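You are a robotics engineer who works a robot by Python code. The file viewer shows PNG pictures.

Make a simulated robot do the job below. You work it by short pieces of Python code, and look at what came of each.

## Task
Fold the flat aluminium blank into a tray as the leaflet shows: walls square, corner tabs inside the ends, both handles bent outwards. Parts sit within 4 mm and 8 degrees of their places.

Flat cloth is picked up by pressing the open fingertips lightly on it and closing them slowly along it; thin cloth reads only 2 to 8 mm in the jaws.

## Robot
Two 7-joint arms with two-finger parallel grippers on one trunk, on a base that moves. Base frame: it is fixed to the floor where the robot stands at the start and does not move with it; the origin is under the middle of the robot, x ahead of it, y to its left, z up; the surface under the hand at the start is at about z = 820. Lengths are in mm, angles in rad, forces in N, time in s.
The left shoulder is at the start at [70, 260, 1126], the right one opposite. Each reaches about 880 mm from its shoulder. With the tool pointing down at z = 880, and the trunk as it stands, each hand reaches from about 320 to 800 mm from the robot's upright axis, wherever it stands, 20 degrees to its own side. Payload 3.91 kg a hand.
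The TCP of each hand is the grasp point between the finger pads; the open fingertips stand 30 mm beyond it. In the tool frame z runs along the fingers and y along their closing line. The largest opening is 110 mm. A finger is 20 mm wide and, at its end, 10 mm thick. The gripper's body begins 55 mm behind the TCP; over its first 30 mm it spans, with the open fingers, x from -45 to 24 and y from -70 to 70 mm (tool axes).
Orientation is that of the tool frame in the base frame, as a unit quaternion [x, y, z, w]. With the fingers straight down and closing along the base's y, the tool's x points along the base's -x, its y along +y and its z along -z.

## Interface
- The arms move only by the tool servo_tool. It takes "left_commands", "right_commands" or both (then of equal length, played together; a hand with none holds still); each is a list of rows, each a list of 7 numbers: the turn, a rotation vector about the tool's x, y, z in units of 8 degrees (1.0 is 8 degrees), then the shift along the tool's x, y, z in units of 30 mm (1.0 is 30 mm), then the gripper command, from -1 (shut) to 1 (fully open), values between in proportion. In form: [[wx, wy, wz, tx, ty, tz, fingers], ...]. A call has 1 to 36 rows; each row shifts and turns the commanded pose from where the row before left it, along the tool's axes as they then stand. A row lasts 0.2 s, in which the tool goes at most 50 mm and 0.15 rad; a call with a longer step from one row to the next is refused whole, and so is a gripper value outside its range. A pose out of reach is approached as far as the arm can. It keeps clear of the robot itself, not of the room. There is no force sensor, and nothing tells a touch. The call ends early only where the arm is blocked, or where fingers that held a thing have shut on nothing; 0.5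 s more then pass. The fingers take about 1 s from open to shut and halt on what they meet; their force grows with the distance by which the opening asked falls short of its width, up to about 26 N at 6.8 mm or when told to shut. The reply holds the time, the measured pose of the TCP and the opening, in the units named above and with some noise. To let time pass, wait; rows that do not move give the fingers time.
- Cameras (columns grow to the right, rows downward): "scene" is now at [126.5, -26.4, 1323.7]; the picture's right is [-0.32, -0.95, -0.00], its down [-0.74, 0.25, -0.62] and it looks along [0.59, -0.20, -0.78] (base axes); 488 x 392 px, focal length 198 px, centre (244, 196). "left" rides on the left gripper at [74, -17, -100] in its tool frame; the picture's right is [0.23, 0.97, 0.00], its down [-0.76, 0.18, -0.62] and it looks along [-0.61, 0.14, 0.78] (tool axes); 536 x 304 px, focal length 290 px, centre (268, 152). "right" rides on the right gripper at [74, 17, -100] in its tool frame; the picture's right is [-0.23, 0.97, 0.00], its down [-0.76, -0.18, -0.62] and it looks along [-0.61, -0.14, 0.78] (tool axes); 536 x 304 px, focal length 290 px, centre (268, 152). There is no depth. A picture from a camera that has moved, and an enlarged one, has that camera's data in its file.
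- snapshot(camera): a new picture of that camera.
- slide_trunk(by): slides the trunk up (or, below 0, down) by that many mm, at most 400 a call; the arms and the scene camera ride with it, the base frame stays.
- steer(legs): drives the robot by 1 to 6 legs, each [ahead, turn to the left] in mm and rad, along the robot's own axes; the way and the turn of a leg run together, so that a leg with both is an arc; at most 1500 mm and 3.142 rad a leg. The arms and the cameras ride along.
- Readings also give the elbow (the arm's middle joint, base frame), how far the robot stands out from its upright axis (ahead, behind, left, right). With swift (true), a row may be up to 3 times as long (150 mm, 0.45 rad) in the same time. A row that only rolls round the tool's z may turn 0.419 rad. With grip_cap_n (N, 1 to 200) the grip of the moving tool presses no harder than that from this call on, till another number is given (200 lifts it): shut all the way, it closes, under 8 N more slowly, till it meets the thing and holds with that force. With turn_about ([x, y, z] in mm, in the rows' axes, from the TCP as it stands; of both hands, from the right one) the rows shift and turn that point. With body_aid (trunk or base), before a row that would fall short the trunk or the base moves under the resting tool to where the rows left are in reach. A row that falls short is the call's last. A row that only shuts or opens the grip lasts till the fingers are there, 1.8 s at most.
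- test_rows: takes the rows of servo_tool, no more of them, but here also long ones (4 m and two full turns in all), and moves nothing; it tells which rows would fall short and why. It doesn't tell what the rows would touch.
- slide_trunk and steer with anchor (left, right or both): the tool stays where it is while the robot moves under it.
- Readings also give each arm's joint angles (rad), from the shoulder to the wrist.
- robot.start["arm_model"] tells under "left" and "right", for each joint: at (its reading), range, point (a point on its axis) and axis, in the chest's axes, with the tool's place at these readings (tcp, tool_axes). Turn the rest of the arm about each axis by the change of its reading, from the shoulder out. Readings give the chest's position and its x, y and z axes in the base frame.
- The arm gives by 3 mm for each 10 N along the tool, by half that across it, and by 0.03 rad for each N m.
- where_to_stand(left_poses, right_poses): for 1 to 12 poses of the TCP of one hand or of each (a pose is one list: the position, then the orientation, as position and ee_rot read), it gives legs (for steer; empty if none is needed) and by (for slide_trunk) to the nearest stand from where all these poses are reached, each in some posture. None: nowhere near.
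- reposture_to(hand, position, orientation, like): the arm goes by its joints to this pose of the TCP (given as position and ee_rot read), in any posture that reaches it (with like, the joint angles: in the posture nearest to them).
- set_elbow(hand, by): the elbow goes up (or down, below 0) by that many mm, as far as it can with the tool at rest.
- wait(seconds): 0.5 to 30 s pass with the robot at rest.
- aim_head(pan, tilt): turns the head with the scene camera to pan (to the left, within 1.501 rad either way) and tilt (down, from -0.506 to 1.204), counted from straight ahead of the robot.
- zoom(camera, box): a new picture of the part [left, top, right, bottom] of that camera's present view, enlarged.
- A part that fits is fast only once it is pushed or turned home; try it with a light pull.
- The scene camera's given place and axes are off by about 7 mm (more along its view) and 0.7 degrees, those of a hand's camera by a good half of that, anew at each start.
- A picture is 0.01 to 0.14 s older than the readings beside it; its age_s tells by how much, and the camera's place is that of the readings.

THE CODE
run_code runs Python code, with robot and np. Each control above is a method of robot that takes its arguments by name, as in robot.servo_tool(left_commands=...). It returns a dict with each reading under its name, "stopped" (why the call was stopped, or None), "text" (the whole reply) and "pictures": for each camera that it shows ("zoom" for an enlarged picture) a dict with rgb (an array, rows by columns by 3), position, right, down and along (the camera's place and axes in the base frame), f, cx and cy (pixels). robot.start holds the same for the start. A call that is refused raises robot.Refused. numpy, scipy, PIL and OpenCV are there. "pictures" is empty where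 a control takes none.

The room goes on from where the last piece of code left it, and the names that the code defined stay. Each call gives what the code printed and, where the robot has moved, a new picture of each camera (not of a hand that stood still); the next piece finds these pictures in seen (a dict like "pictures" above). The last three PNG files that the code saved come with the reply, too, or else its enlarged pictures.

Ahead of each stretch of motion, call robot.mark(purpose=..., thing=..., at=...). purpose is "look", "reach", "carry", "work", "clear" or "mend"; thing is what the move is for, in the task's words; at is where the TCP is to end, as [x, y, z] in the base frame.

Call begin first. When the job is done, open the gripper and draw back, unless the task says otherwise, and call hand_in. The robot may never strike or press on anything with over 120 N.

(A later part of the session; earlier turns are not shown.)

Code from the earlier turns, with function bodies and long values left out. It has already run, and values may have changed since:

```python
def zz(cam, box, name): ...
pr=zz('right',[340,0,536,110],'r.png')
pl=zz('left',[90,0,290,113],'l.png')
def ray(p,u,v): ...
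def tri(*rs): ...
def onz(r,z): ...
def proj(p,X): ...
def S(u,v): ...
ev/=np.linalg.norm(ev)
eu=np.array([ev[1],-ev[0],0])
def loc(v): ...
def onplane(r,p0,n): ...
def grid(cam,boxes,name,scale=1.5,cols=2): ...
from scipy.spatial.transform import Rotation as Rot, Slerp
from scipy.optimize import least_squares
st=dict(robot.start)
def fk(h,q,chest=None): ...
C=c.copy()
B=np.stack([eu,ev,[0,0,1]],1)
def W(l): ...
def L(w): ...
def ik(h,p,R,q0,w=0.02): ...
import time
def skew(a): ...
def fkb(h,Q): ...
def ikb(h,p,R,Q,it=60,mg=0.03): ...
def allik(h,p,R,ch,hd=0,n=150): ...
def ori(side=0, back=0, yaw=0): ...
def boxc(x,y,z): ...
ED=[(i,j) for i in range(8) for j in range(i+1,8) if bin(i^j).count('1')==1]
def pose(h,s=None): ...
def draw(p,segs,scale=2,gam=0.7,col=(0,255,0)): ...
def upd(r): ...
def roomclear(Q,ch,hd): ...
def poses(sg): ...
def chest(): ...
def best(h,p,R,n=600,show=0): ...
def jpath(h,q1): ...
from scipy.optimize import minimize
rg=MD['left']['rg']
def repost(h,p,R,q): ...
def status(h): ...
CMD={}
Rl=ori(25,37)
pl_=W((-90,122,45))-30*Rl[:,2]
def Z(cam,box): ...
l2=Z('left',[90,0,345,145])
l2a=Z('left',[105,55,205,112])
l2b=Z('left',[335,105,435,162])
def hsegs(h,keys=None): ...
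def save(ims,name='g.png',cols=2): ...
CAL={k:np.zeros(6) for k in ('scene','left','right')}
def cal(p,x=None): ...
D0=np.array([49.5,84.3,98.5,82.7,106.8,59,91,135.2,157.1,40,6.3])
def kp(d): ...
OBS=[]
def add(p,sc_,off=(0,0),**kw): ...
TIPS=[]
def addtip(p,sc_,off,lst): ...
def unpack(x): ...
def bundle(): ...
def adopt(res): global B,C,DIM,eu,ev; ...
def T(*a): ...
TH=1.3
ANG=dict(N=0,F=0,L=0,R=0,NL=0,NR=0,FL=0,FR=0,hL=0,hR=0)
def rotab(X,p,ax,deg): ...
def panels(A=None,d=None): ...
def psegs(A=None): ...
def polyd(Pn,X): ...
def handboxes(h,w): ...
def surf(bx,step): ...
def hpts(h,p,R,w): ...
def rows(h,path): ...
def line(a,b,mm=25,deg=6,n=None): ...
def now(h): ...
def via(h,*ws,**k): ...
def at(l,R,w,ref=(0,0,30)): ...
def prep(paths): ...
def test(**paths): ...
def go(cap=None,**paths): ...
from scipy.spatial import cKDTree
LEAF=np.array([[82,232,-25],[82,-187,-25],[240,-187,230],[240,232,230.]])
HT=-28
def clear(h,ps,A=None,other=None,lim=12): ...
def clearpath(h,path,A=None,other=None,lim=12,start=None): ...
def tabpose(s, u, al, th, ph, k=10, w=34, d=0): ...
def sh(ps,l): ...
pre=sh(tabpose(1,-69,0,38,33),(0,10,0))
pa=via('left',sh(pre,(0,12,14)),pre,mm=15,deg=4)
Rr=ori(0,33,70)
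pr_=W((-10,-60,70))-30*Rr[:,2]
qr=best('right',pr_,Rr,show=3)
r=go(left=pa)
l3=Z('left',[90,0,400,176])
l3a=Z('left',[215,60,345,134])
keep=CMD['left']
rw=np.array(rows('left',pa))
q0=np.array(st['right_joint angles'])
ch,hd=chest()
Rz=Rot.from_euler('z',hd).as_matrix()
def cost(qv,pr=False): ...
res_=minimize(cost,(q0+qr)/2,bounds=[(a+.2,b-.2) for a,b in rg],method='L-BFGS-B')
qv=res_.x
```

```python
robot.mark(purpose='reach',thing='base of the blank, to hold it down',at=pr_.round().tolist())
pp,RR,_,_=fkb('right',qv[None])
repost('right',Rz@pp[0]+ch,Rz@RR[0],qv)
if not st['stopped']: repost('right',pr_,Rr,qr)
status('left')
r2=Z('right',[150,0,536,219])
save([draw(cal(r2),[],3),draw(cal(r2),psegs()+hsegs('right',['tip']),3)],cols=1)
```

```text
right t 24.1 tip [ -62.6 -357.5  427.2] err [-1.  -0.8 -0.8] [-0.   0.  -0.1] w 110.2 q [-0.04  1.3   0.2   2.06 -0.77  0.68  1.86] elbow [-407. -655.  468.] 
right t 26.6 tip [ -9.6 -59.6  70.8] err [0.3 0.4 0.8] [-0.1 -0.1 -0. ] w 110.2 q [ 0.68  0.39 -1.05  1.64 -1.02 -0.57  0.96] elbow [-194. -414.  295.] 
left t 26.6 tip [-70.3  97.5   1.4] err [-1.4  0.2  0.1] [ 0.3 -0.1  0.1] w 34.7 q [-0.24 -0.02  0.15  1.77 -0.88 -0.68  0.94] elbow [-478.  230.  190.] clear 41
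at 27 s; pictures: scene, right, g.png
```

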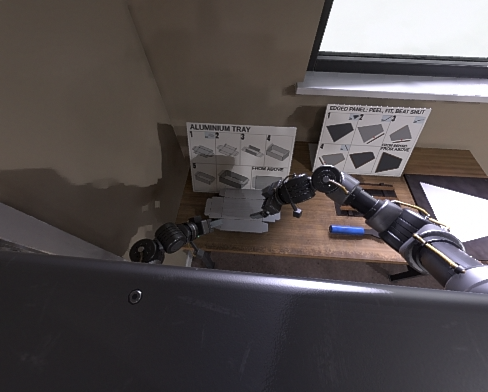

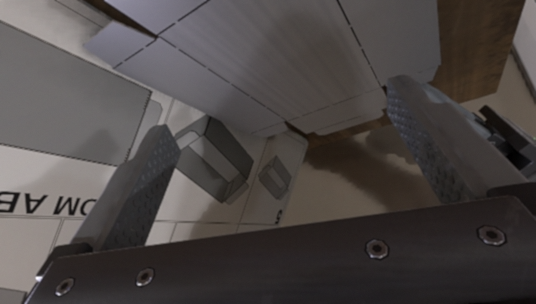

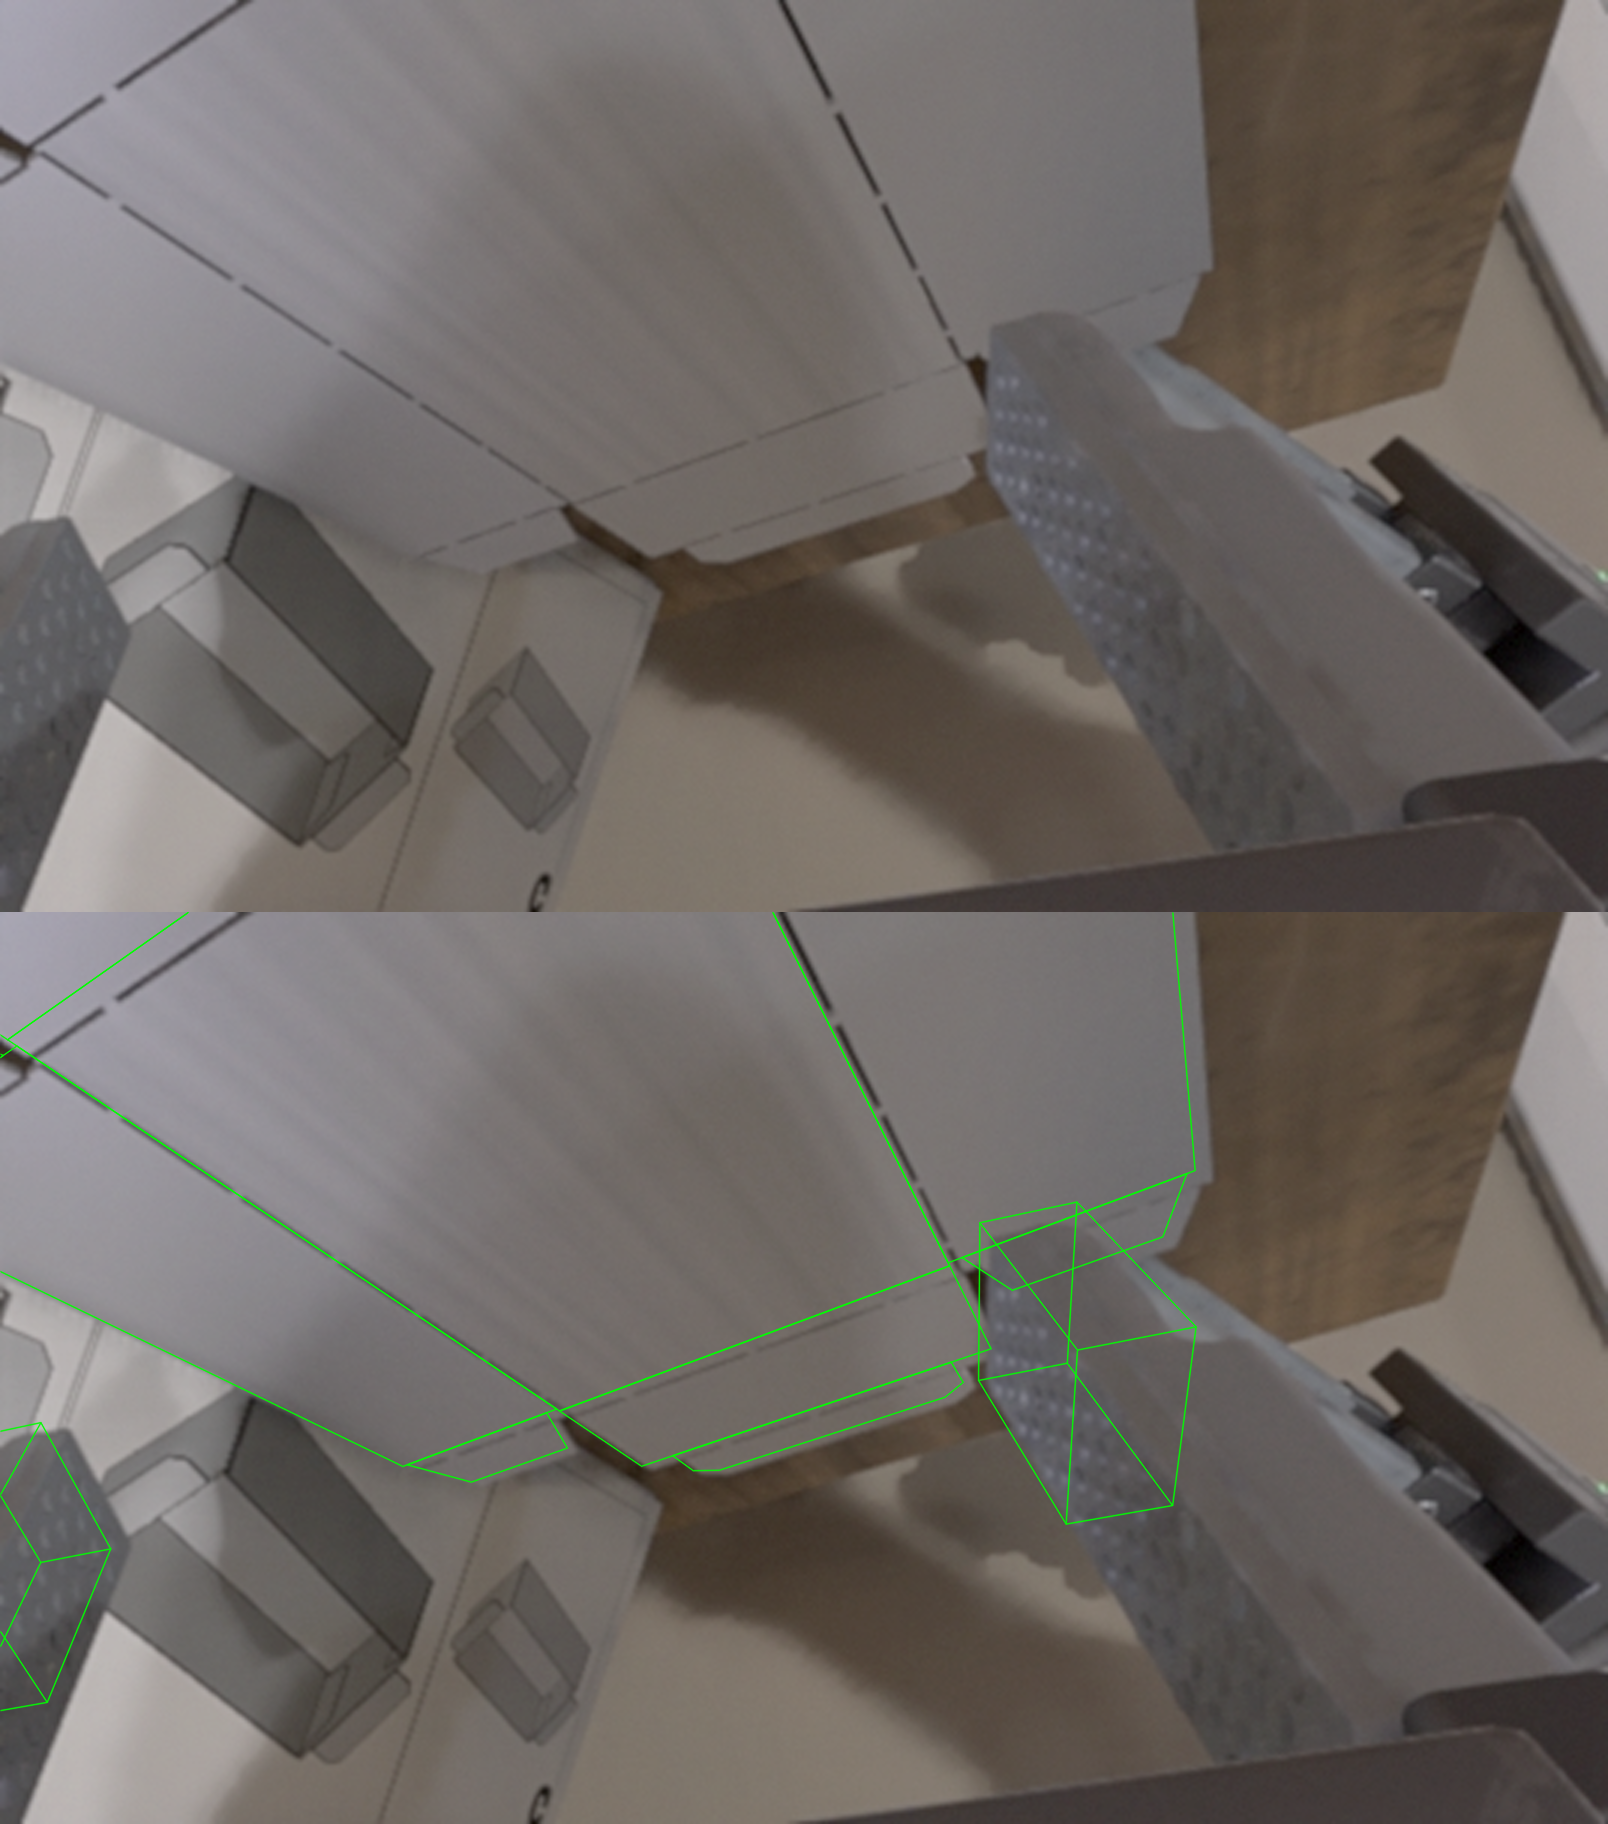

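```python
add(r2,3,bFR=(33,149),bFL=(568,504),bNL=(964,362),wNL=(1214,268),toNL=(1176,335),eFL=(651,558),tiFL=(580,541),h2FL=(727,563),h1FL=(700,562))
addtip(r2,3,(0,0),[((1,1),(989,326)),((-1,1),(988,476)),((1,-1),(66,515)),((-1,-1),(131,633))])
add(l3,1.85,wNL=(548,183),wFL=(456,560)) if False else add(l3,1.85,wNL=(549,183),eFR=(55,80)) if False else None
add(l3a,1.85,(0,562),toNL=(613,890),tiNL=(491,1094))
OBS[:]=[o for o in OBS if not (o[1] in('wFL','wFR'))]
res=bundle();adopt(res);TH=1.5
l3=Z('left',[90,0,400,176])
pa=via('left',tabpose(1,-68,0,38,33),mm=4)+[tabpose(1,-68,a,38,33) for a in (5,10)]
robot.mark(purpose='work',thing='near left corner tab',at=pa[-1][0].round().tolist())
r=go(left=pa)
l4=Z('left',[90,0,400,176]);r3=Z('right',[150,0,536,219])
def diff(a,b,s=1.85):
    A=draw(a,[],s).mean(2);Bq=draw(b,[],s).mean(2);return np.stack([A,Bq,Bq],-1).astype(np.uint8)
save([draw(cal(l4),[],1.85),draw(cal(l4),psegs()+hsegs('left',['tip']),1.85),diff(r2,r3)])
```

```text
tip left [ 0.49 -0.05]
tip left [ 0.51 -0.72]
tip left [-0.13 -0.62]
tip left [-0.72  0.85]
tip right [0.07 0.3 ]
tip right [-0.53 -0.56]
tip right [0.23 1.35]
tip right [-0.03  1.54]
pose [ 2.99 -4.32 -3.78  0.41] [0.63 0.5  0.61 0.14]
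{'a': np.float64(49.9), 'b': np.float64(84.4), 'wo': np.float64(99.7), 'th': np.float64(82.8), 'tt': np.float64(107.1), 'ti': np.float64(59.5), 'to': np.float64(91.7), 'et': np.float64(135.5), 'ht': np.float64(157.1), 'hh': np.float64(39.9), 'cf': np.float64(6.1)}
({'scene': array([ 0.95,  4.42,  4.57,  0.55,  0.19, -0.33]), 'left': array([-0.64, -0.07, -2.11, -0.04, -0.18,  0.03]), 'right': array([-2.79, -3.56,  1.91,  0.31, -0.4 , -0.16])}, array([-0.38, -0.22]))
[[ 0.06  0.19  0.12 -0.03  0.01 -0.03]
 [-0.2  -0.05 -0.13  0.02 -0.05 -0.01]
 [ 0.41 -0.12  0.03  0.03  0.03 -0.  ]
 [-0.05 -0.14 -0.1   0.04 -0.    0.02]
 [ 0.02  0.5  -0.73 -0.09  0.02 -0.01]
 [-0.49 -0.39 -0.07  0.01 -0.04  0.  ]
 [-0.05  0.09  0.25  0.02  0.    0.  ]]
left t 27.9 tip [-68.   87.4   5.2] err [-0.1 -0.1 -0.1] [ 0.4 -0.1  0.1] w 34.7 q [-0.24 -0.03  0.14  1.79 -0.86 -0.71  0.93] elbow [-477.  225.  189.] clear 49
right t 27.9 tip [ -8.8 -59.2  69.7] err [0.5 0.5 1. ] [0.1 0.1 0. ] w 110.2 q [ 0.68  0.4  -1.05  1.64 -1.02 -0.56  0.96] elbow [-189. -414.  293.] 
{"left joints allow a turn about the tool's z of": [4.538, -0.698]}
at 28 s; pictures: scene, left, g.png
```

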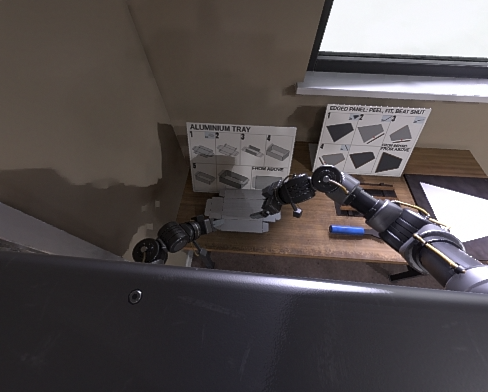

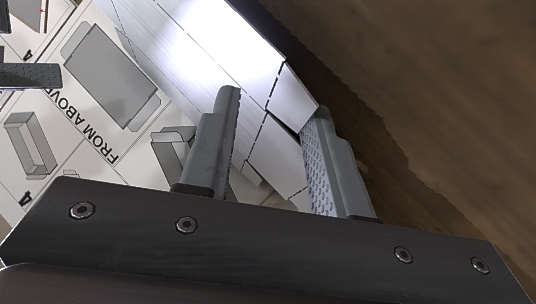

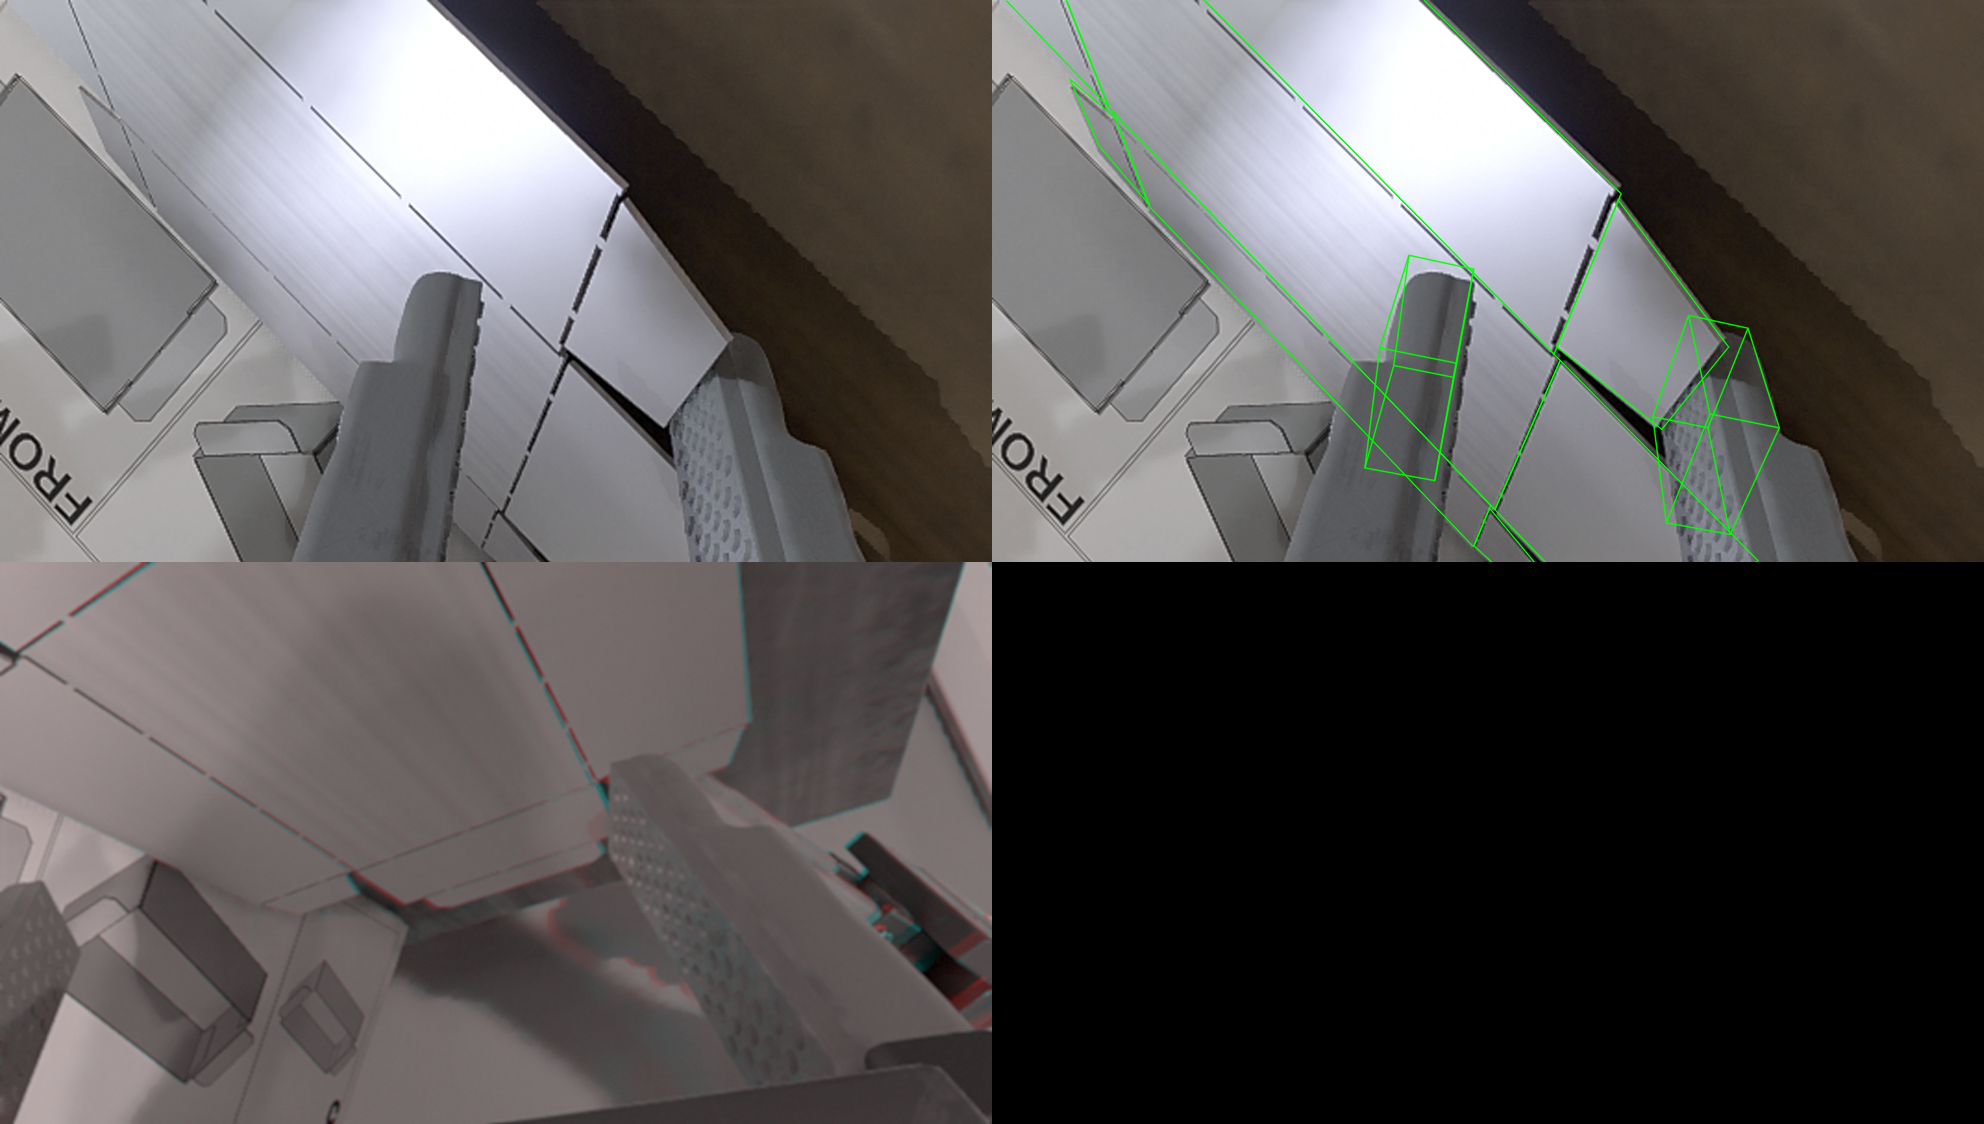

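```python
def holdpose(s,uv,lean,yaw,w,N=0,up=0):
    # s: +1 left hand, -1 right hand; N: wanted downward force
    R=ori(0,lean,-s*yaw);ps=at((uv[0],uv[1],up),R,w,(9.5,0,29.8))
    F=R.T@np.array([0,0,-N]);return (ps[0]+R@(F*np.array([.15,.15,.3])),R,w)
for lean,yaw,uv in ((33,70,(0,0)),(33,70,(0,-15)),(35,80,(0,-10)),(38,75,(0,-10))):
    hp=holdpose(-1,uv,lean,yaw,60)
    print(lean,yaw,uv,clear('right',hp))
    for ps in (tabpose(1,-68,96,-6,33),tabpose(1,78,96,-6,25),tabpose(1,78,96,10,25)):
        print('   ',{k:v for k,v in clear('left',ps,other=hp).items() if 'other' in k})
    print(best('right',hp[0],hp[1]))
```

```text
33 70 (0, 0) {'tip+1:base': -0.4, 'tip+1:N': 11.3, 'tip-1:base': -0.4, 'tip-1:F': 10.4}
    {'tip-1:other': 29, 'fin-1:other': 36, 'body:other': 22, 'bump:other': 35, 'wrist:other': 43}
    {'tip-1:other': 41, 'fin-1:other': 38, 'body:other': 1, 'wrist:other': 9, 'cam:other': 14}
    {'tip-1:other': 43, 'body:other': 23, 'wrist:other': 42, 'cam:other': 39}
[ 0.52  0.14 -0.85  1.3  -0.9  -0.68  0.55]
33 70 (0, -15) {'tip+1:base': -0.4, 'tip+1:N': 11.3, 'tip-1:base': -0.4, 'tip-1:F': 10.4}
    {'tip-1:other': 37, 'fin-1:other': 44, 'body:other': 27}
    {'body:other': 10, 'wrist:other': 22, 'cam:other': 29}
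    {'body:other': 37}
[ 0.52  0.17 -0.84  1.32 -0.92 -0.67  0.55]
35 80 (0, -10) {'tip+1:base': -0.5, 'tip+1:N': 9.7, 'tip-1:base': -0.5, 'tip-1:F': 9.6}
    {'tip-1:other': 34, 'fin-1:other': 45, 'body:other': 31}
    {'tip-1:other': 44, 'fin-1:other': 41, 'body:other': 9, 'wrist:other': 26, 'cam:other': 39}
    {'body:other': 35}
[ 0.55  0.15 -0.8   1.22 -1.02 -0.56  0.39]
38 75 (0, -10) {'tip+1:base': -0.5, 'tip+1:N': 10.3, 'tip-1:base': -0.5, 'tip-1:F': 10.1}
    {'tip-1:other': 34, 'fin-1:other': 43, 'body:other': 28}
    {'fin-1:other': 44, 'body:other': 15, 'wrist:other': 29, 'cam:other': 37}
    {'body:other': 42}
[ 0.45  0.13 -0.67  1.27 -0.97 -0.62  0.33]
at 28 s; pictures: none, as the robot has not moved
```

```python
HP=dict(s=-1,uv=(0,-18),lean=37,yaw=75,w=60)
pa=via('right',holdpose(**HP,up=8),mm=20)+line(holdpose(**HP,up=8),holdpose(**HP),mm=4)+line(holdpose(**HP),holdpose(**HP,N=32),mm=3)
robot.mark(purpose='work',thing='base of the blank, holding it down',at=pa[-1][0].round().tolist())
r=go(right=pa)
l4=Z('left',[90,0,400,176]);r3=Z('right',[100,0,486,219])
save([draw(cal(l4),[],1.85),draw(cal(l4),psegs()+hsegs('left',['tip'])+hsegs('right',['tip']),1.85),draw(cal(r3),[],1.85),draw(cal(r3),psegs()+hsegs('left',['tip'])+hsegs('right',['tip']),1.85)])
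```

```text
left t 30.1 tip [-71.7  87.1   7.3] err [-3.8 -0.4  2. ] [ 0.5 -0.2  0.3] w 34.9 q [-0.24 -0.03  0.14  1.78 -0.86 -0.71  0.93] elbow [-475.  221.  187.] clear 50
right t 30.1 tip [ 3.1 -9.9  6.3] err [ 0.4 -1.6  8.5] [ 0.2 -0.2 -0.2] w 60.5 q [ 0.64  0.26 -1.11  1.31 -0.8  -0.41  0.62] elbow [-195. -364.  275.] 
{"right joints allow a turn about the tool's z of": [3.142, -4.538]}
at 30 s; pictures: scene, right, g.png
```

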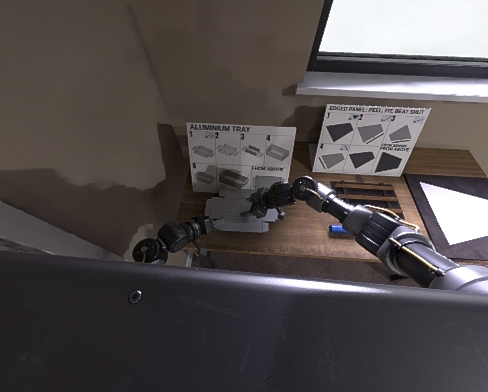

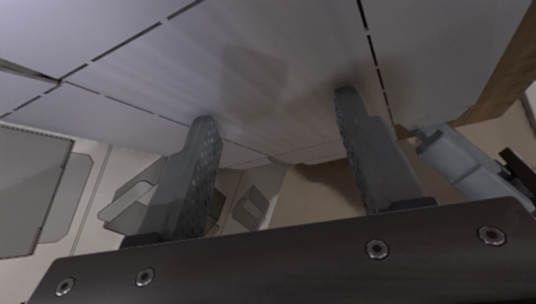

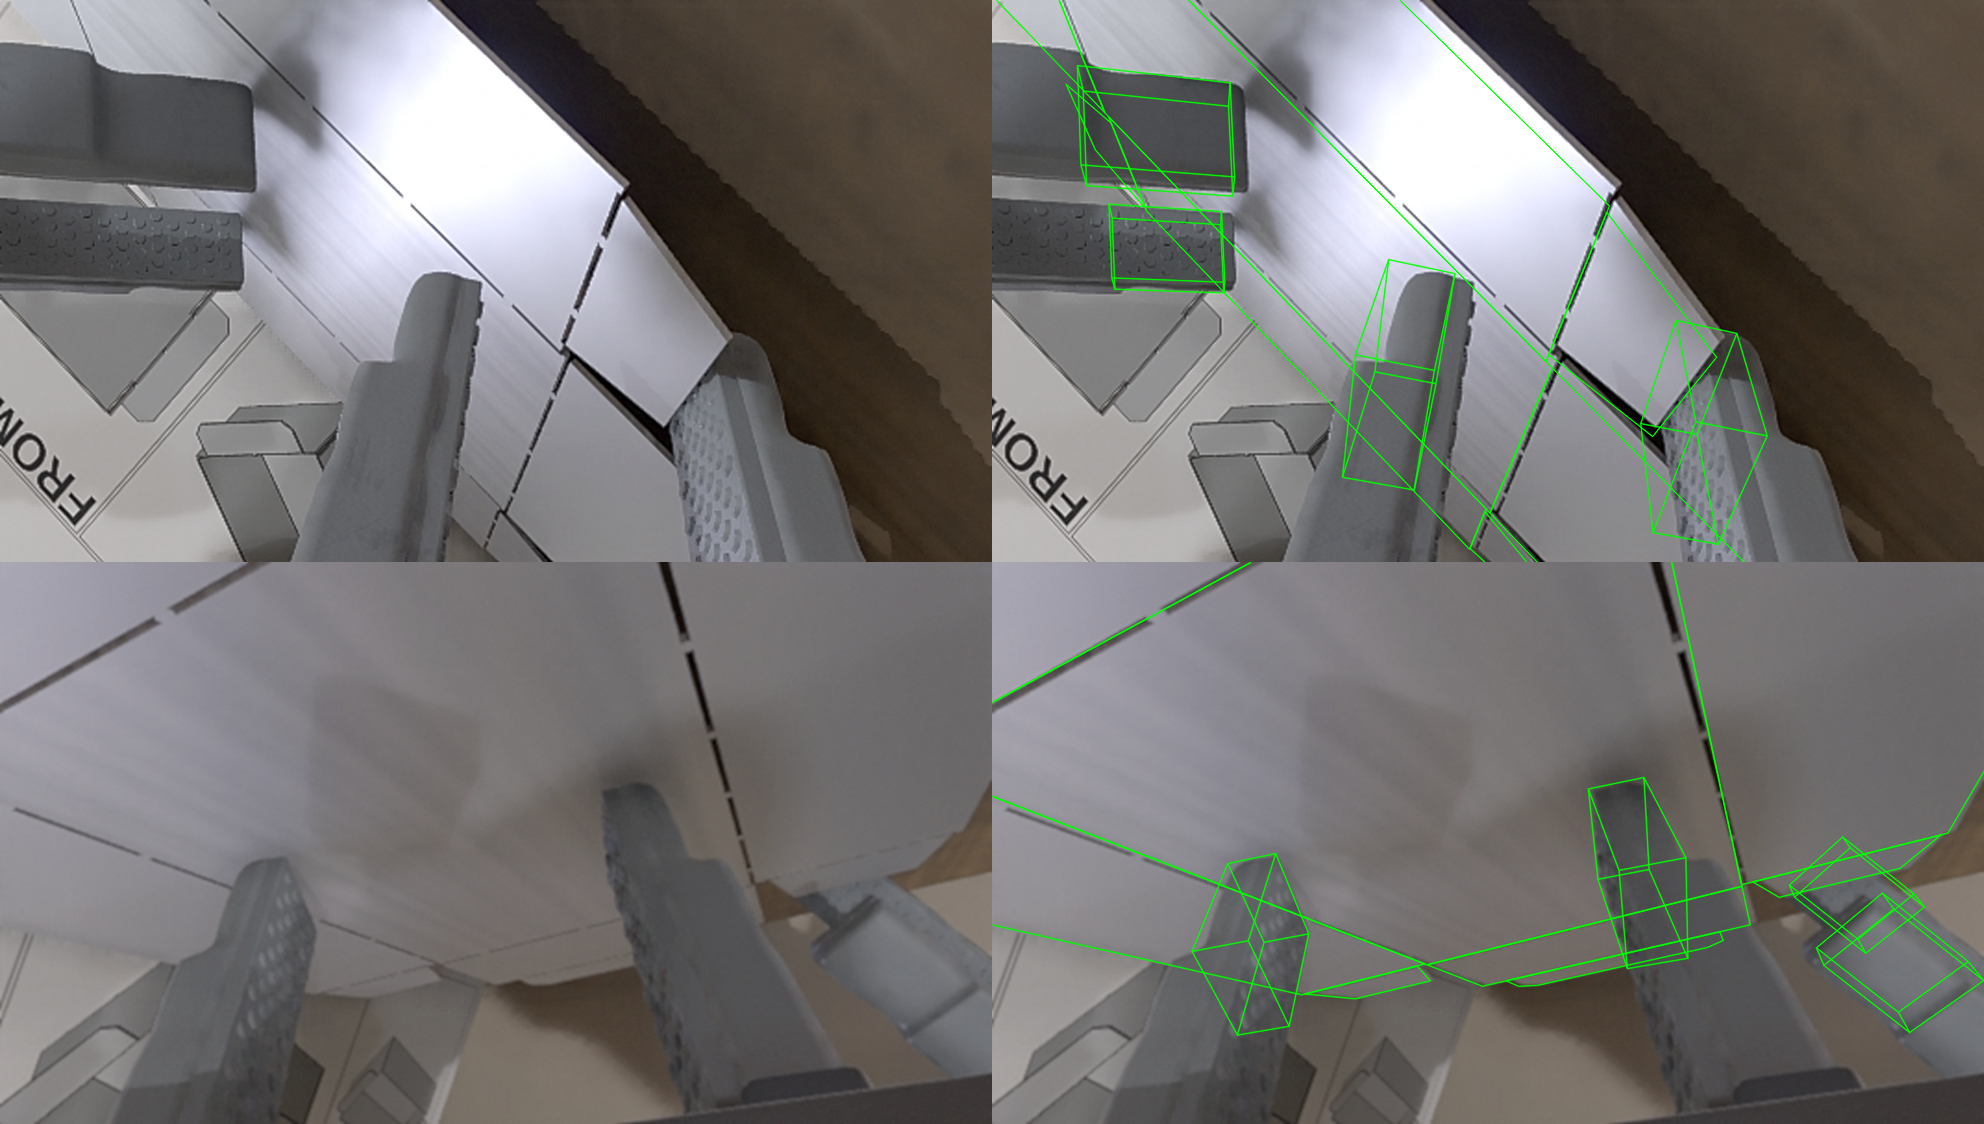

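```python
for i in range(3):
    r=robot.snapshot(camera='left');print(r['text'][:300],L(r['pictures']['left']['position']),r['pictures']['left']['age_s'])
print(L(l4['position']),l4['age_s'],L(pose('left')[0]+pose('left')[1]@[74,-17,-100]),L(CMD['left'][0]+CMD['left'][1]@[74,-17,-100]))
print(st['chest position'],st['chest axes'],st['trunk travel left (down, up)'])
l5=Z('left',[90,0,400,176])
save([diff(l4,l5),draw(cal(l5),psegs()+hsegs('left',['tip'])+hsegs('right',['tip']),1.85)])
```

```text
taken [-202.61  116.46   69.28] 0.039
taken [-202.61  116.46   69.28] 0.039
taken [-202.61  116.46   69.28] 0.039
[-202.61  116.46   69.28] 0.039 [-204.94  114.8    71.63] [-200.86  116.2    69.94]
[-1.8, 0.0, 1415.7] [[0.9252, -0.3794, 0.0015], [0.3794, 0.9252, 0.0007], [-0.0016, -0.0001, 1.0]] [-925.0, 15.0]
at 30 s; pictures: g.png
```

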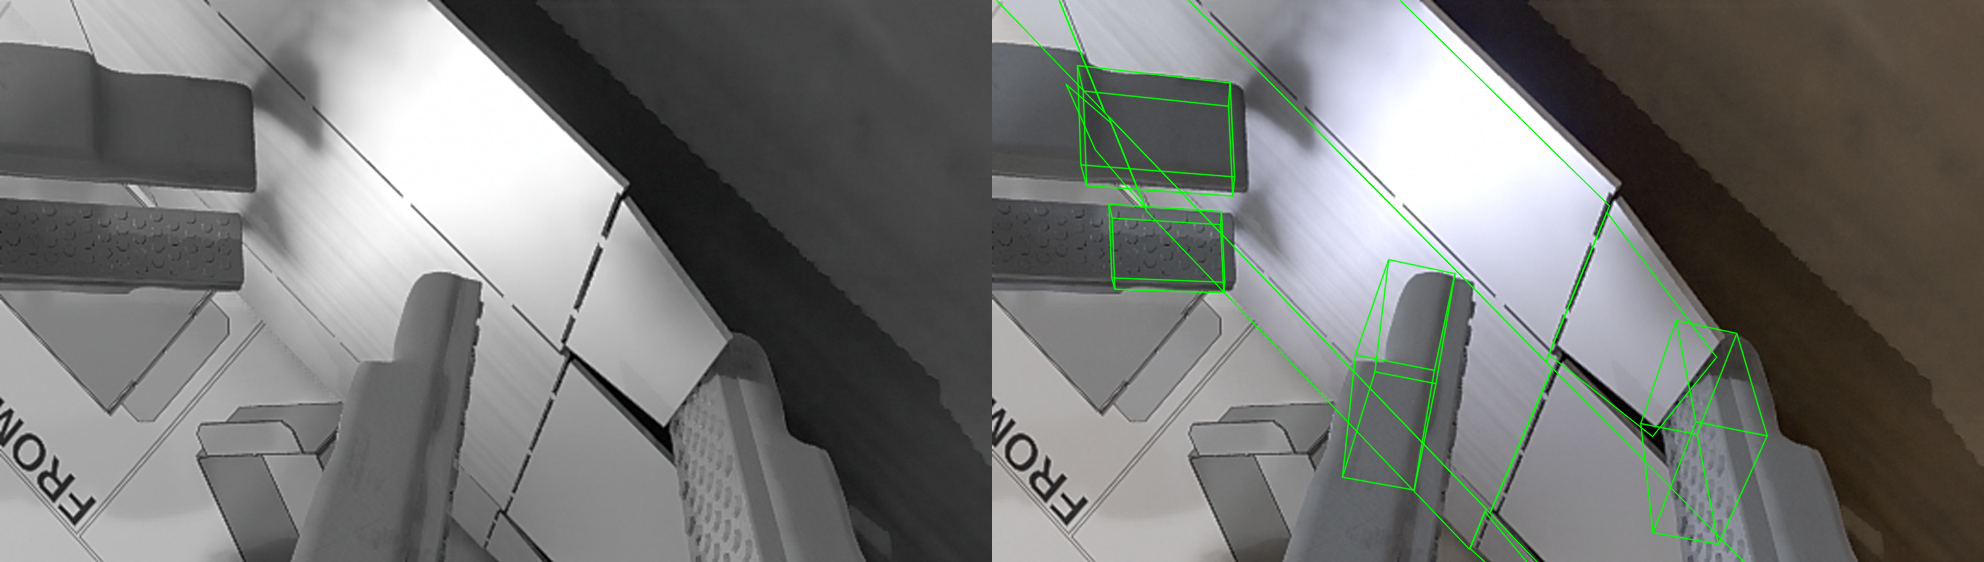

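```python
def settle(s=0.7):
    upd(robot.wait(seconds=s))
    for h in CMD: status(h)
settle()
print(st['chest position'])
def around(cam,pts,m=8,minw=90):
    p=cal(dict(robot.snapshot(camera=cam)['pictures'][cam],cam=cam));uv=proj(p,np.array([W(x) for x in pts]));H,Wd=p['rgb'].shape[:2]
    lo=np.maximum(uv.min(0)-m,0);hi=np.minimum(uv.max(0)+m,[Wd,H]);c_=(lo+hi)/2
    w=min(max(hi[0]-lo[0],(hi[1]-lo[1])*Wd/H,minw),Wd);hh=w*H/Wd
    x=np.clip(c_[0]-w/2,0,Wd-w);y=np.clip(c_[1]-hh/2,0,H-hh)
    return Z(cam,[x,y,x+w,y+hh])
def show(ps,A=None,name='g.png',hands=True):
    ims=[]
    for p in ps: ims+=[draw(cal(p),[],1.85),draw(cal(p),psegs(A)+(hsegs('left',['tip'])+hsegs('right',['tip']) if hands else []),1.85)]
    save(ims,name)
l4=Z('left',[90,0,400,176]);r3=Z('right',[0,0,536,304]);s4=around('scene',[(-100,-160,0),(100,160,0),(-100,160,0),(100,-160,0)],2,82)
show([l4,r3,s4])
```

```text
left t 30.8 tip [-71.7  87.    7.2] err [-3.9 -0.5  1.9] [ 0.5 -0.2  0.3] w 34.9 q [-0.24 -0.04  0.14  1.78 -0.86 -0.71  0.93] elbow [-475.  221.  187.] clear 51
right t 30.8 tip [ 3.2 -9.8  6.2] err [ 0.4 -1.5  8.4] [ 0.1 -0.2 -0.2] w 60.5 q [ 0.64  0.26 -1.11  1.31 -0.8  -0.41  0.62] elbow [-192. -363.  274.] 
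[-1.8, 0.0, 1415.5]
at 31 s; pictures: scene, g.png
```

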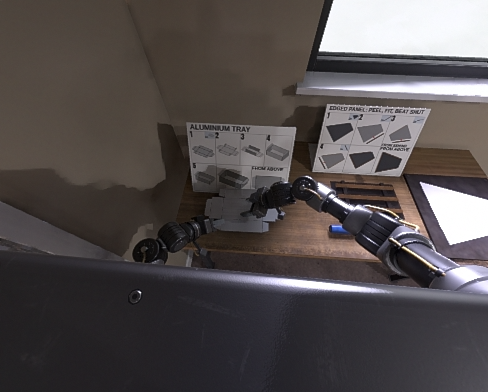

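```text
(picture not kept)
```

```python
for nm in ('pl','l2','l3a','l3','l4','pr','r2','r3'):
    p=globals()[nm];t,R=p['tool'];A=np.stack([p['right'],p['down'],p['along']],1)
    print(nm,R.T@(p['position']-t),(R.T@A[:,2]*100).round(1),(R.T@A[:,0]*100).round(1),L(p['position']))
print(st['left_ee_rot'],st['left_position'])
ch,hd=chest();Ax=np.array(st['chest axes']).T
for h in CMD:
    pp,RR,_,_=fkb(h,np.array(st[h+'_joint angles'])[None]);print(h,L(Ax@pp[0]+ch),L(pose(h)[0]),L(CMD[h][0]))
```

```text
pl [ 73.86 -17.85 -99.7 ] [-60.7  14.5  78.1] [23.  97.3 -0.2] [-89.2  141.9  408.68]
l2 [ 73.87 -17.45 -99.53] [-60.6  13.8  78.3] [22.4 97.5  0.2] [-230.74  135.76  109.18]
l3a [  74.52  -17.74 -101.44] [-60.7  14.2  78.2] [22.7 97.4 -0. ] [-204.03  125.89   65.98]
l3 [  74.52  -17.74 -101.44] [-60.7  14.3  78.2] [22.8 97.4 -0.1] [-203.69  126.12   65.78]
l4 [ 72.51 -14.18 -98.07] [-60.3  14.   78.5] [22.7 97.4  0.1] [-202.7   116.42   69.18]
pr [  73.3   15.9 -101.3] [-60.6 -14.2  78.2] [-22.8  97.4  -0. ] [ -27.46 -268.84  403.08]
r2 [ 74.53  17.9  -99.15] [-60.9 -14.2  78. ] [-22.9  97.3  -0.2] [ -71.41 -177.89  137.28]
r3 [ 73.77  17.78 -99.24] [-60.9 -13.9  78.1] [-22.6  97.4  -0.3] [ -50.05 -137.14   64.58]
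[0.076, 0.909, -0.353, 0.21] [422.8, -25.3, 878.3]
left [-86.14 102.2   26.27] [-88.23 102.24  27.08] [-84.34 102.78  25.14]
right [ -3.19 -25.46  30.94] [ -1.66 -27.26  30.08] [ -2.08 -25.77  21.66]
at 31 s; pictures: none, as the robot has not moved
```

```python
MNT={}
for h,s in (('left',-1),('right',1)):
    al=np.array([-.607,-.142*s,.782]);al/=np.linalg.norm(al);ri=np.array([-.228*s,.9737,0]);ri-=al*(ri@al);ri/=np.linalg.norm(ri)
    MNT[h]=(np.array([74,17.3*s,-100]),np.stack([ri,np.cross(al,ri),al],1))
def tie(p,tool):
    t,R=tool[:2];o,A=MNT[p['cam']];p['tool']=(t,R);p['position']=t+R@o;p['right'],p['down'],p['along']=(R@A).T;return p
tie(pl,pl['tool']);tie(pr,pr['tool'])
for p in (l2,l2a,l2b): tie(p,(pl_,Rl))
tie(l3a,pre);tie(l3,pre);tie(r2,(pr_,Rr))
import inspect
def bundle():
    views=[]
    for p,_,_ in OBS:
        k=tuple(np.round(p['position'],0))
        if k not in views: views.append(k)
    def f(x,pr_=False):
        Cc,Bm,d,cl,fg=unpack(x);K=kp(d);r=[];ve=x[35:].reshape(-1,6)
        for p,k,uv in OBS:
            e=proj(cal(p,cl[p['cam']]+ve[views.index(tuple(np.round(p['position'],0)))]),Cc+Bm@K[k])-uv;r+=list(e/0.8)
        for p,s,uv in TIPS:
            t,R=p['tool'];e=proj(cal(p,cl[p['cam']]),t+R@np.array([s[0]*(10+fg[0]),s[1]*p['w']/2,30+fg[1]]))-uv;r+=list(e/2)
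        r+=list(cl['scene']/[4,4,7,.5,.5,.5])+list(cl['left']/[2.5,2.5,4,.3,.3,.3])+list(cl['right']/[2.5,2.5,4,.3,.3,.3])+list(fg/[.5,.4])+list((d-D0)/3)+list((ve/[.7,.7,.7,.15,.15,.15]).ravel())
        return np.array(r)
    s=least_squares(f,np.r_[np.zeros(4),D0,np.zeros(20+6*len(views))],loss='soft_l1')
    print('pose',s.x[:4],s.x[4:15]);print(unpack(s.x)[3:]);print(s.x[35:].reshape(-1,6));return unpack(s.x)
adopt(bundle());CS,BS=C.copy(),B.copy()
LOAD={'left':False,'right':True}
def hpose(h): return pose(h) if LOAD[h] else CMD[h]
def Z(cam,box):
    p=robot.zoom(camera=cam,box=[int(round(x)) for x in box])['pictures']['zoom'];p['cam']=cam
    p['hands']={h:(*hpose(h),st[h+'_gripper_width']) for h in CMD}
    if cam!='scene': tie(p,hpose(cam));p['w']=st[cam+'_gripper_width']
    p['sig']=1.5 if cam=='scene' or LOAD[cam] else .5
    return p
def cal(p,x=None):
    x=CAL[p['cam']]+p.get('ve',0) if x is None else x
    A=np.stack([p['right'],p['down'],p['along']],1);q=dict(p)
    q['position']=np.array(p['position'])+A@x[:3];A=A@Rot.from_rotvec(np.radians(x[3:6])).as_matrix()
    q['right'],q['down'],q['along']=A.T;return q
def hsegs(h,keys=None):
    t,R=hpose(h);segs=[]
    for k,bx in handboxes(h,st[h+'_gripper_width']).items():
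        if keys and k[:3] not in keys: continue
        X=bx@R.T+t;segs+=[(X[i],X[j]) for i,j in ED]
    return segs
from scipy.ndimage import map_coordinates, gaussian_filter
def edgelist(A):
    E=[]
    for n in 'NF':
        E+=[(n,1,'e')]
        if A[n]<12: E+=[(n,3,'s')]
        for m in 'LR':
            E+=[(n+m,i,'e') for i in (0,1,2)]
            if A[n+m]<12: E+=[(n+m,3,'s')]
    for m in 'LR':
        E+=[(m,0,'e'),(m,2,'e')]+[('h'+m,i,'e') for i in range(5)]
        if A[m]<12: E+=[(m,3,'s')]
        if A['h'+m]<12: E+=[('h'+m,5,'s')]
    return E
def nrm(Pn): n=np.cross(Pn[1]-Pn[0],Pn[2]-Pn[1]);return n/np.linalg.norm(n)
def hidden(p,X,PP,own):
    o=L(p['position']);D=X-o;hid=np.zeros(len(X),bool);ln=np.linalg.norm(D,axis=1)
    for k,Pn in PP.items():
        if k==own: continue
        n=nrm(Pn);t=((Pn[0]-o)@n)/(D@n+1e-9);Y=o+D*t[:,None];ins=(t>0)&(t<1-2/ln)
        for i in range(len(Pn)):
            e=Pn[(i+1)%len(Pn)]-Pn[i];ins&=(Y-Pn[i])@np.cross(n,e/np.linalg.norm(e))>=-1.5
        hid|=ins
    for h,(t0,R,w) in p['hands'].items():
        for k,bx in handboxes(h,w).items():
            if h==p['cam'] and k=='cam': continue
            b=L(bx@R.T+t0);Em=np.array([b[4]-b[0],b[2]-b[0],b[1]-b[0]]);Mi=np.linalg.inv(Em);g=(1.5 if k[:3] in('tip','fin') else 4)/np.linalg.norm(Em,axis=1)
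            oo=(o-b[0])@Mi;dd=D@Mi+1e-12;t1=(-g-oo)/dd;t2=(1+g-oo)/dd
            lo=np.minimum(t1,t2).max(1);hi=np.maximum(t1,t2).min(1);hid|=(lo<hi)&(lo<1)&(hi>0)
    return hid
def fit(ps,free=(),move=True,rng_mm=(4,2,1.2,.8),tilt=.05,dz=.3,apply=True):
    global C,B,eu,ev
    nf=len(free);x=np.r_[np.zeros(6),[ANG[k] for k in free],np.zeros(6*len(ps))]
    def model(x):
        A={**ANG,**dict(zip(free,x[6:6+nf]))};Rm=Rot.from_rotvec(np.radians(x[3:6])).as_matrix()
        return A,{k:v@Rm.T+x[:3] for k,v in panels(A).items()},[cal(p,CAL[p['cam']]+x[6+nf+6*i:12+nf+6*i]) for i,p in enumerate(ps)]
    ims=[gaussian_filter((p['rgb']/255.)**.7,(.7,.7,0)) for p in ps];Wn=lambda X:C+X@B.T
    def pts(PP,k,i,s): Pn=PP[k];return Pn[i]+(Pn[(i+1)%len(Pn)]-Pn[i])*s[:,None]
    for rm in rng_mm:
        A,PP,cs=model(x);M=[]
        for j,p in enumerate(cs):
            o=L(p['position']);H,Wd=ims[j].shape[:2]
            for k,i,ty in edgelist(A):
                Pn=PP[k];e=Pn[(i+1)%len(Pn)]-Pn[i];le=np.linalg.norm(e);e=e/le;n=nrm(Pn);out=np.cross(e,n);m=int(np.clip(le/4,2,14))
                s=(np.arange(m)+.8)/(m+.6);X=pts(PP,k,i,s);nv=n*np.sign((o-Pn[0])@n)
                dep=(Wn(X)-p['position'])@p['along'];uv=proj(p,Wn(X))
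                ok=(dep>20)&(uv[:,0]>6)&(uv[:,0]<Wd-6)&(uv[:,1]>6)&(uv[:,1]<H-6)&~hidden(p,X,PP,k)
                for q in np.where(ok)[0]:
                    tg=proj(p,Wn(X[q]+e))-uv[q];tg/=np.linalg.norm(tg);nn=np.array([-tg[1],tg[0]]);off=lambda d:(proj(p,Wn(X[q]+d))-uv[q])@nn
                    Rp=max(2,rm*p['f']/dep[q]);ss=np.arange(-Rp-14,Rp+14,.25)
                    G=uv[q]-.5+ss[:,None,None]*nn+np.arange(-2,3)[None,:,None]*tg
                    pf=np.stack([map_coordinates(ims[j][...,c_],[G[...,1],G[...,0]],order=1,mode='nearest').mean(1) for c_ in range(3)],1)
                    gr=np.gradient(gaussian_filter(pf,(2,0)),axis=0)*4;s0=ss[np.abs(ss)<=Rp]
                    if ty=='e':
                        gm=np.linalg.norm(gr,axis=1);sco=np.interp(s0+off(nv*TH/2),ss,gm)
                        if (o-X[q])@out>0: sco=.6*sco+np.interp(s0+off(-nv*TH/2),ss,gm)
                    else:
                        a_,b_=sorted([off(nv*TH/2-.55*out),off(nv*TH/2+.55*out)]);g1=gr.mean(1);c_=(a_+b_)/2;hw=max(1,(b_-a_)/2)
                        sco=2*np.minimum(-np.interp(s0+c_-hw,ss,g1),np.interp(s0+c_+hw,ss,g1))
                    b=np.argmax(sco)
                    if sco[b]>.025 and 0<b<len(s0)-1: M.append((j,k,i,s[q],uv[q]+s0[b]*nn,nn,max(.7,.2*p['f']/dep[q])))
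        G_={}
        for m in M: G_.setdefault(m[:3],[]).append(m[3:])
        G_={k:[np.array(z) for z in zip(*v)] for k,v in G_.items()}
        def f(x):
            A,PP,cs=model(x);r=[((proj(cs[j],Wn(pts(PP,k,i,s)))-uv)*nn).sum(1)/sg for (j,k,i),(s,uv,nn,sg) in G_.items()]
            r=np.concatenate(r);r=np.sign(r)*np.sqrt(2*np.log1p(r*r/2))*.6
            m_=1 if move else .01
            return np.r_[r,x[:6]/[10*m_,10*m_,dz,tilt,tilt,5*m_],(x[6:6+nf]-[ANG[k] for k in free])/20,np.concatenate([x[6+nf+6*i:12+nf+6*i]/np.r_[[p['sig']]*3,[.18]*3] for i,p in enumerate(ps)])]
        s_=least_squares(f,x,max_nfev=15);x=s_.x
    sd=np.sqrt(np.diag(np.linalg.inv(s_.jac.T@s_.jac)))
    print('fit n=%d rms %.2f'%(len(M),np.sqrt(np.mean(s_.fun[:len(M)]**2))/.6),'shift',x[:6],{k:'%.1f+-%.1f'%(x[6+i],sd[6+i]) for i,k in enumerate(free)})
    for i,p in enumerate(ps): p['ve']=x[6+nf+6*i:12+nf+6*i];print('  ',p['cam'],sum(m[0]==i for m in M),p['ve'])
    if apply:
        ANG.update({k:float(v) for k,v in zip(free,x[6:6+nf])});C=C+B@x[:3];B=B@Rot.from_euler('z',x[5],degrees=True).as_matrix();eu,ev=B[:,0],B[:,1]
        print('   from start',(C-CS)@BS,np.degrees(Rot.from_matrix(BS.T@B).as_rotvec()[2]).round(2))
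    return x
l4=Z('left',[90,0,400,176]);r3=Z('right',[0,0,536,304]);s4=around('scene',[(-100,-160,0),(100,160,0),(-100,160,0),(100,-160,0)],2,82)
t0=time.time();fit([l4,r3,s4],free=('NL',));print(time.time()-t0)
save([draw(cal(p),psegs()+hsegs('left',['tip'])+hsegs('right',['tip']),1.85) for p in (l4,r3,s4)])
```

```text
pose [ 2.88 -4.7  -3.81  0.36] [ 49.74  84.12  99.34  82.47 106.62  59.31  91.31 134.98 156.55  39.75   6.1 ]
({'scene': array([ 0.95,  4.3 ,  7.09,  0.53,  0.22, -0.28]), 'left': array([-1.12, -0.84, -1.62, -0.09, -0.31,  0.11]), 'right': array([-2.08, -4.64,  2.51,  0.08, -0.47, -0.12])}, array([-0.37, -0.14]))
[[ 0.1   0.23 -0.02 -0.01  0.02 -0.05]
 [ 0.06  0.05 -0.02 -0.02  0.01  0.01]
 [ 0.11 -0.1   0.04  0.06 -0.01 -0.01]
 [-0.07 -0.13  0.07  0.05  0.    0.02]
 [-0.42  0.32 -0.67 -0.08 -0.06 -0.07]
 [-0.53 -0.23  0.15 -0.02 -0.1   0.02]
 [ 0.17  0.06  0.1   0.02  0.01  0.01]]
fit n=370 rms 0.57 shift [-0.17 -0.14 -0.07 -0.02 -0.02  0.79] {'NL': '1.7+-0.7'}
   left 81 [-0.23  0.11 -0.14 -0.07  0.09  0.22]
   right 112 [ 1.15  0.21 -0.14 -0.   -0.13  0.03]
   scene 177 [-0.12 -0.78  1.78  0.04 -0.03 -0.11]
   from start [-0.17 -0.14 -0.07] 0.79
2.2617835998535156
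at 31 s; pictures: g.png
```

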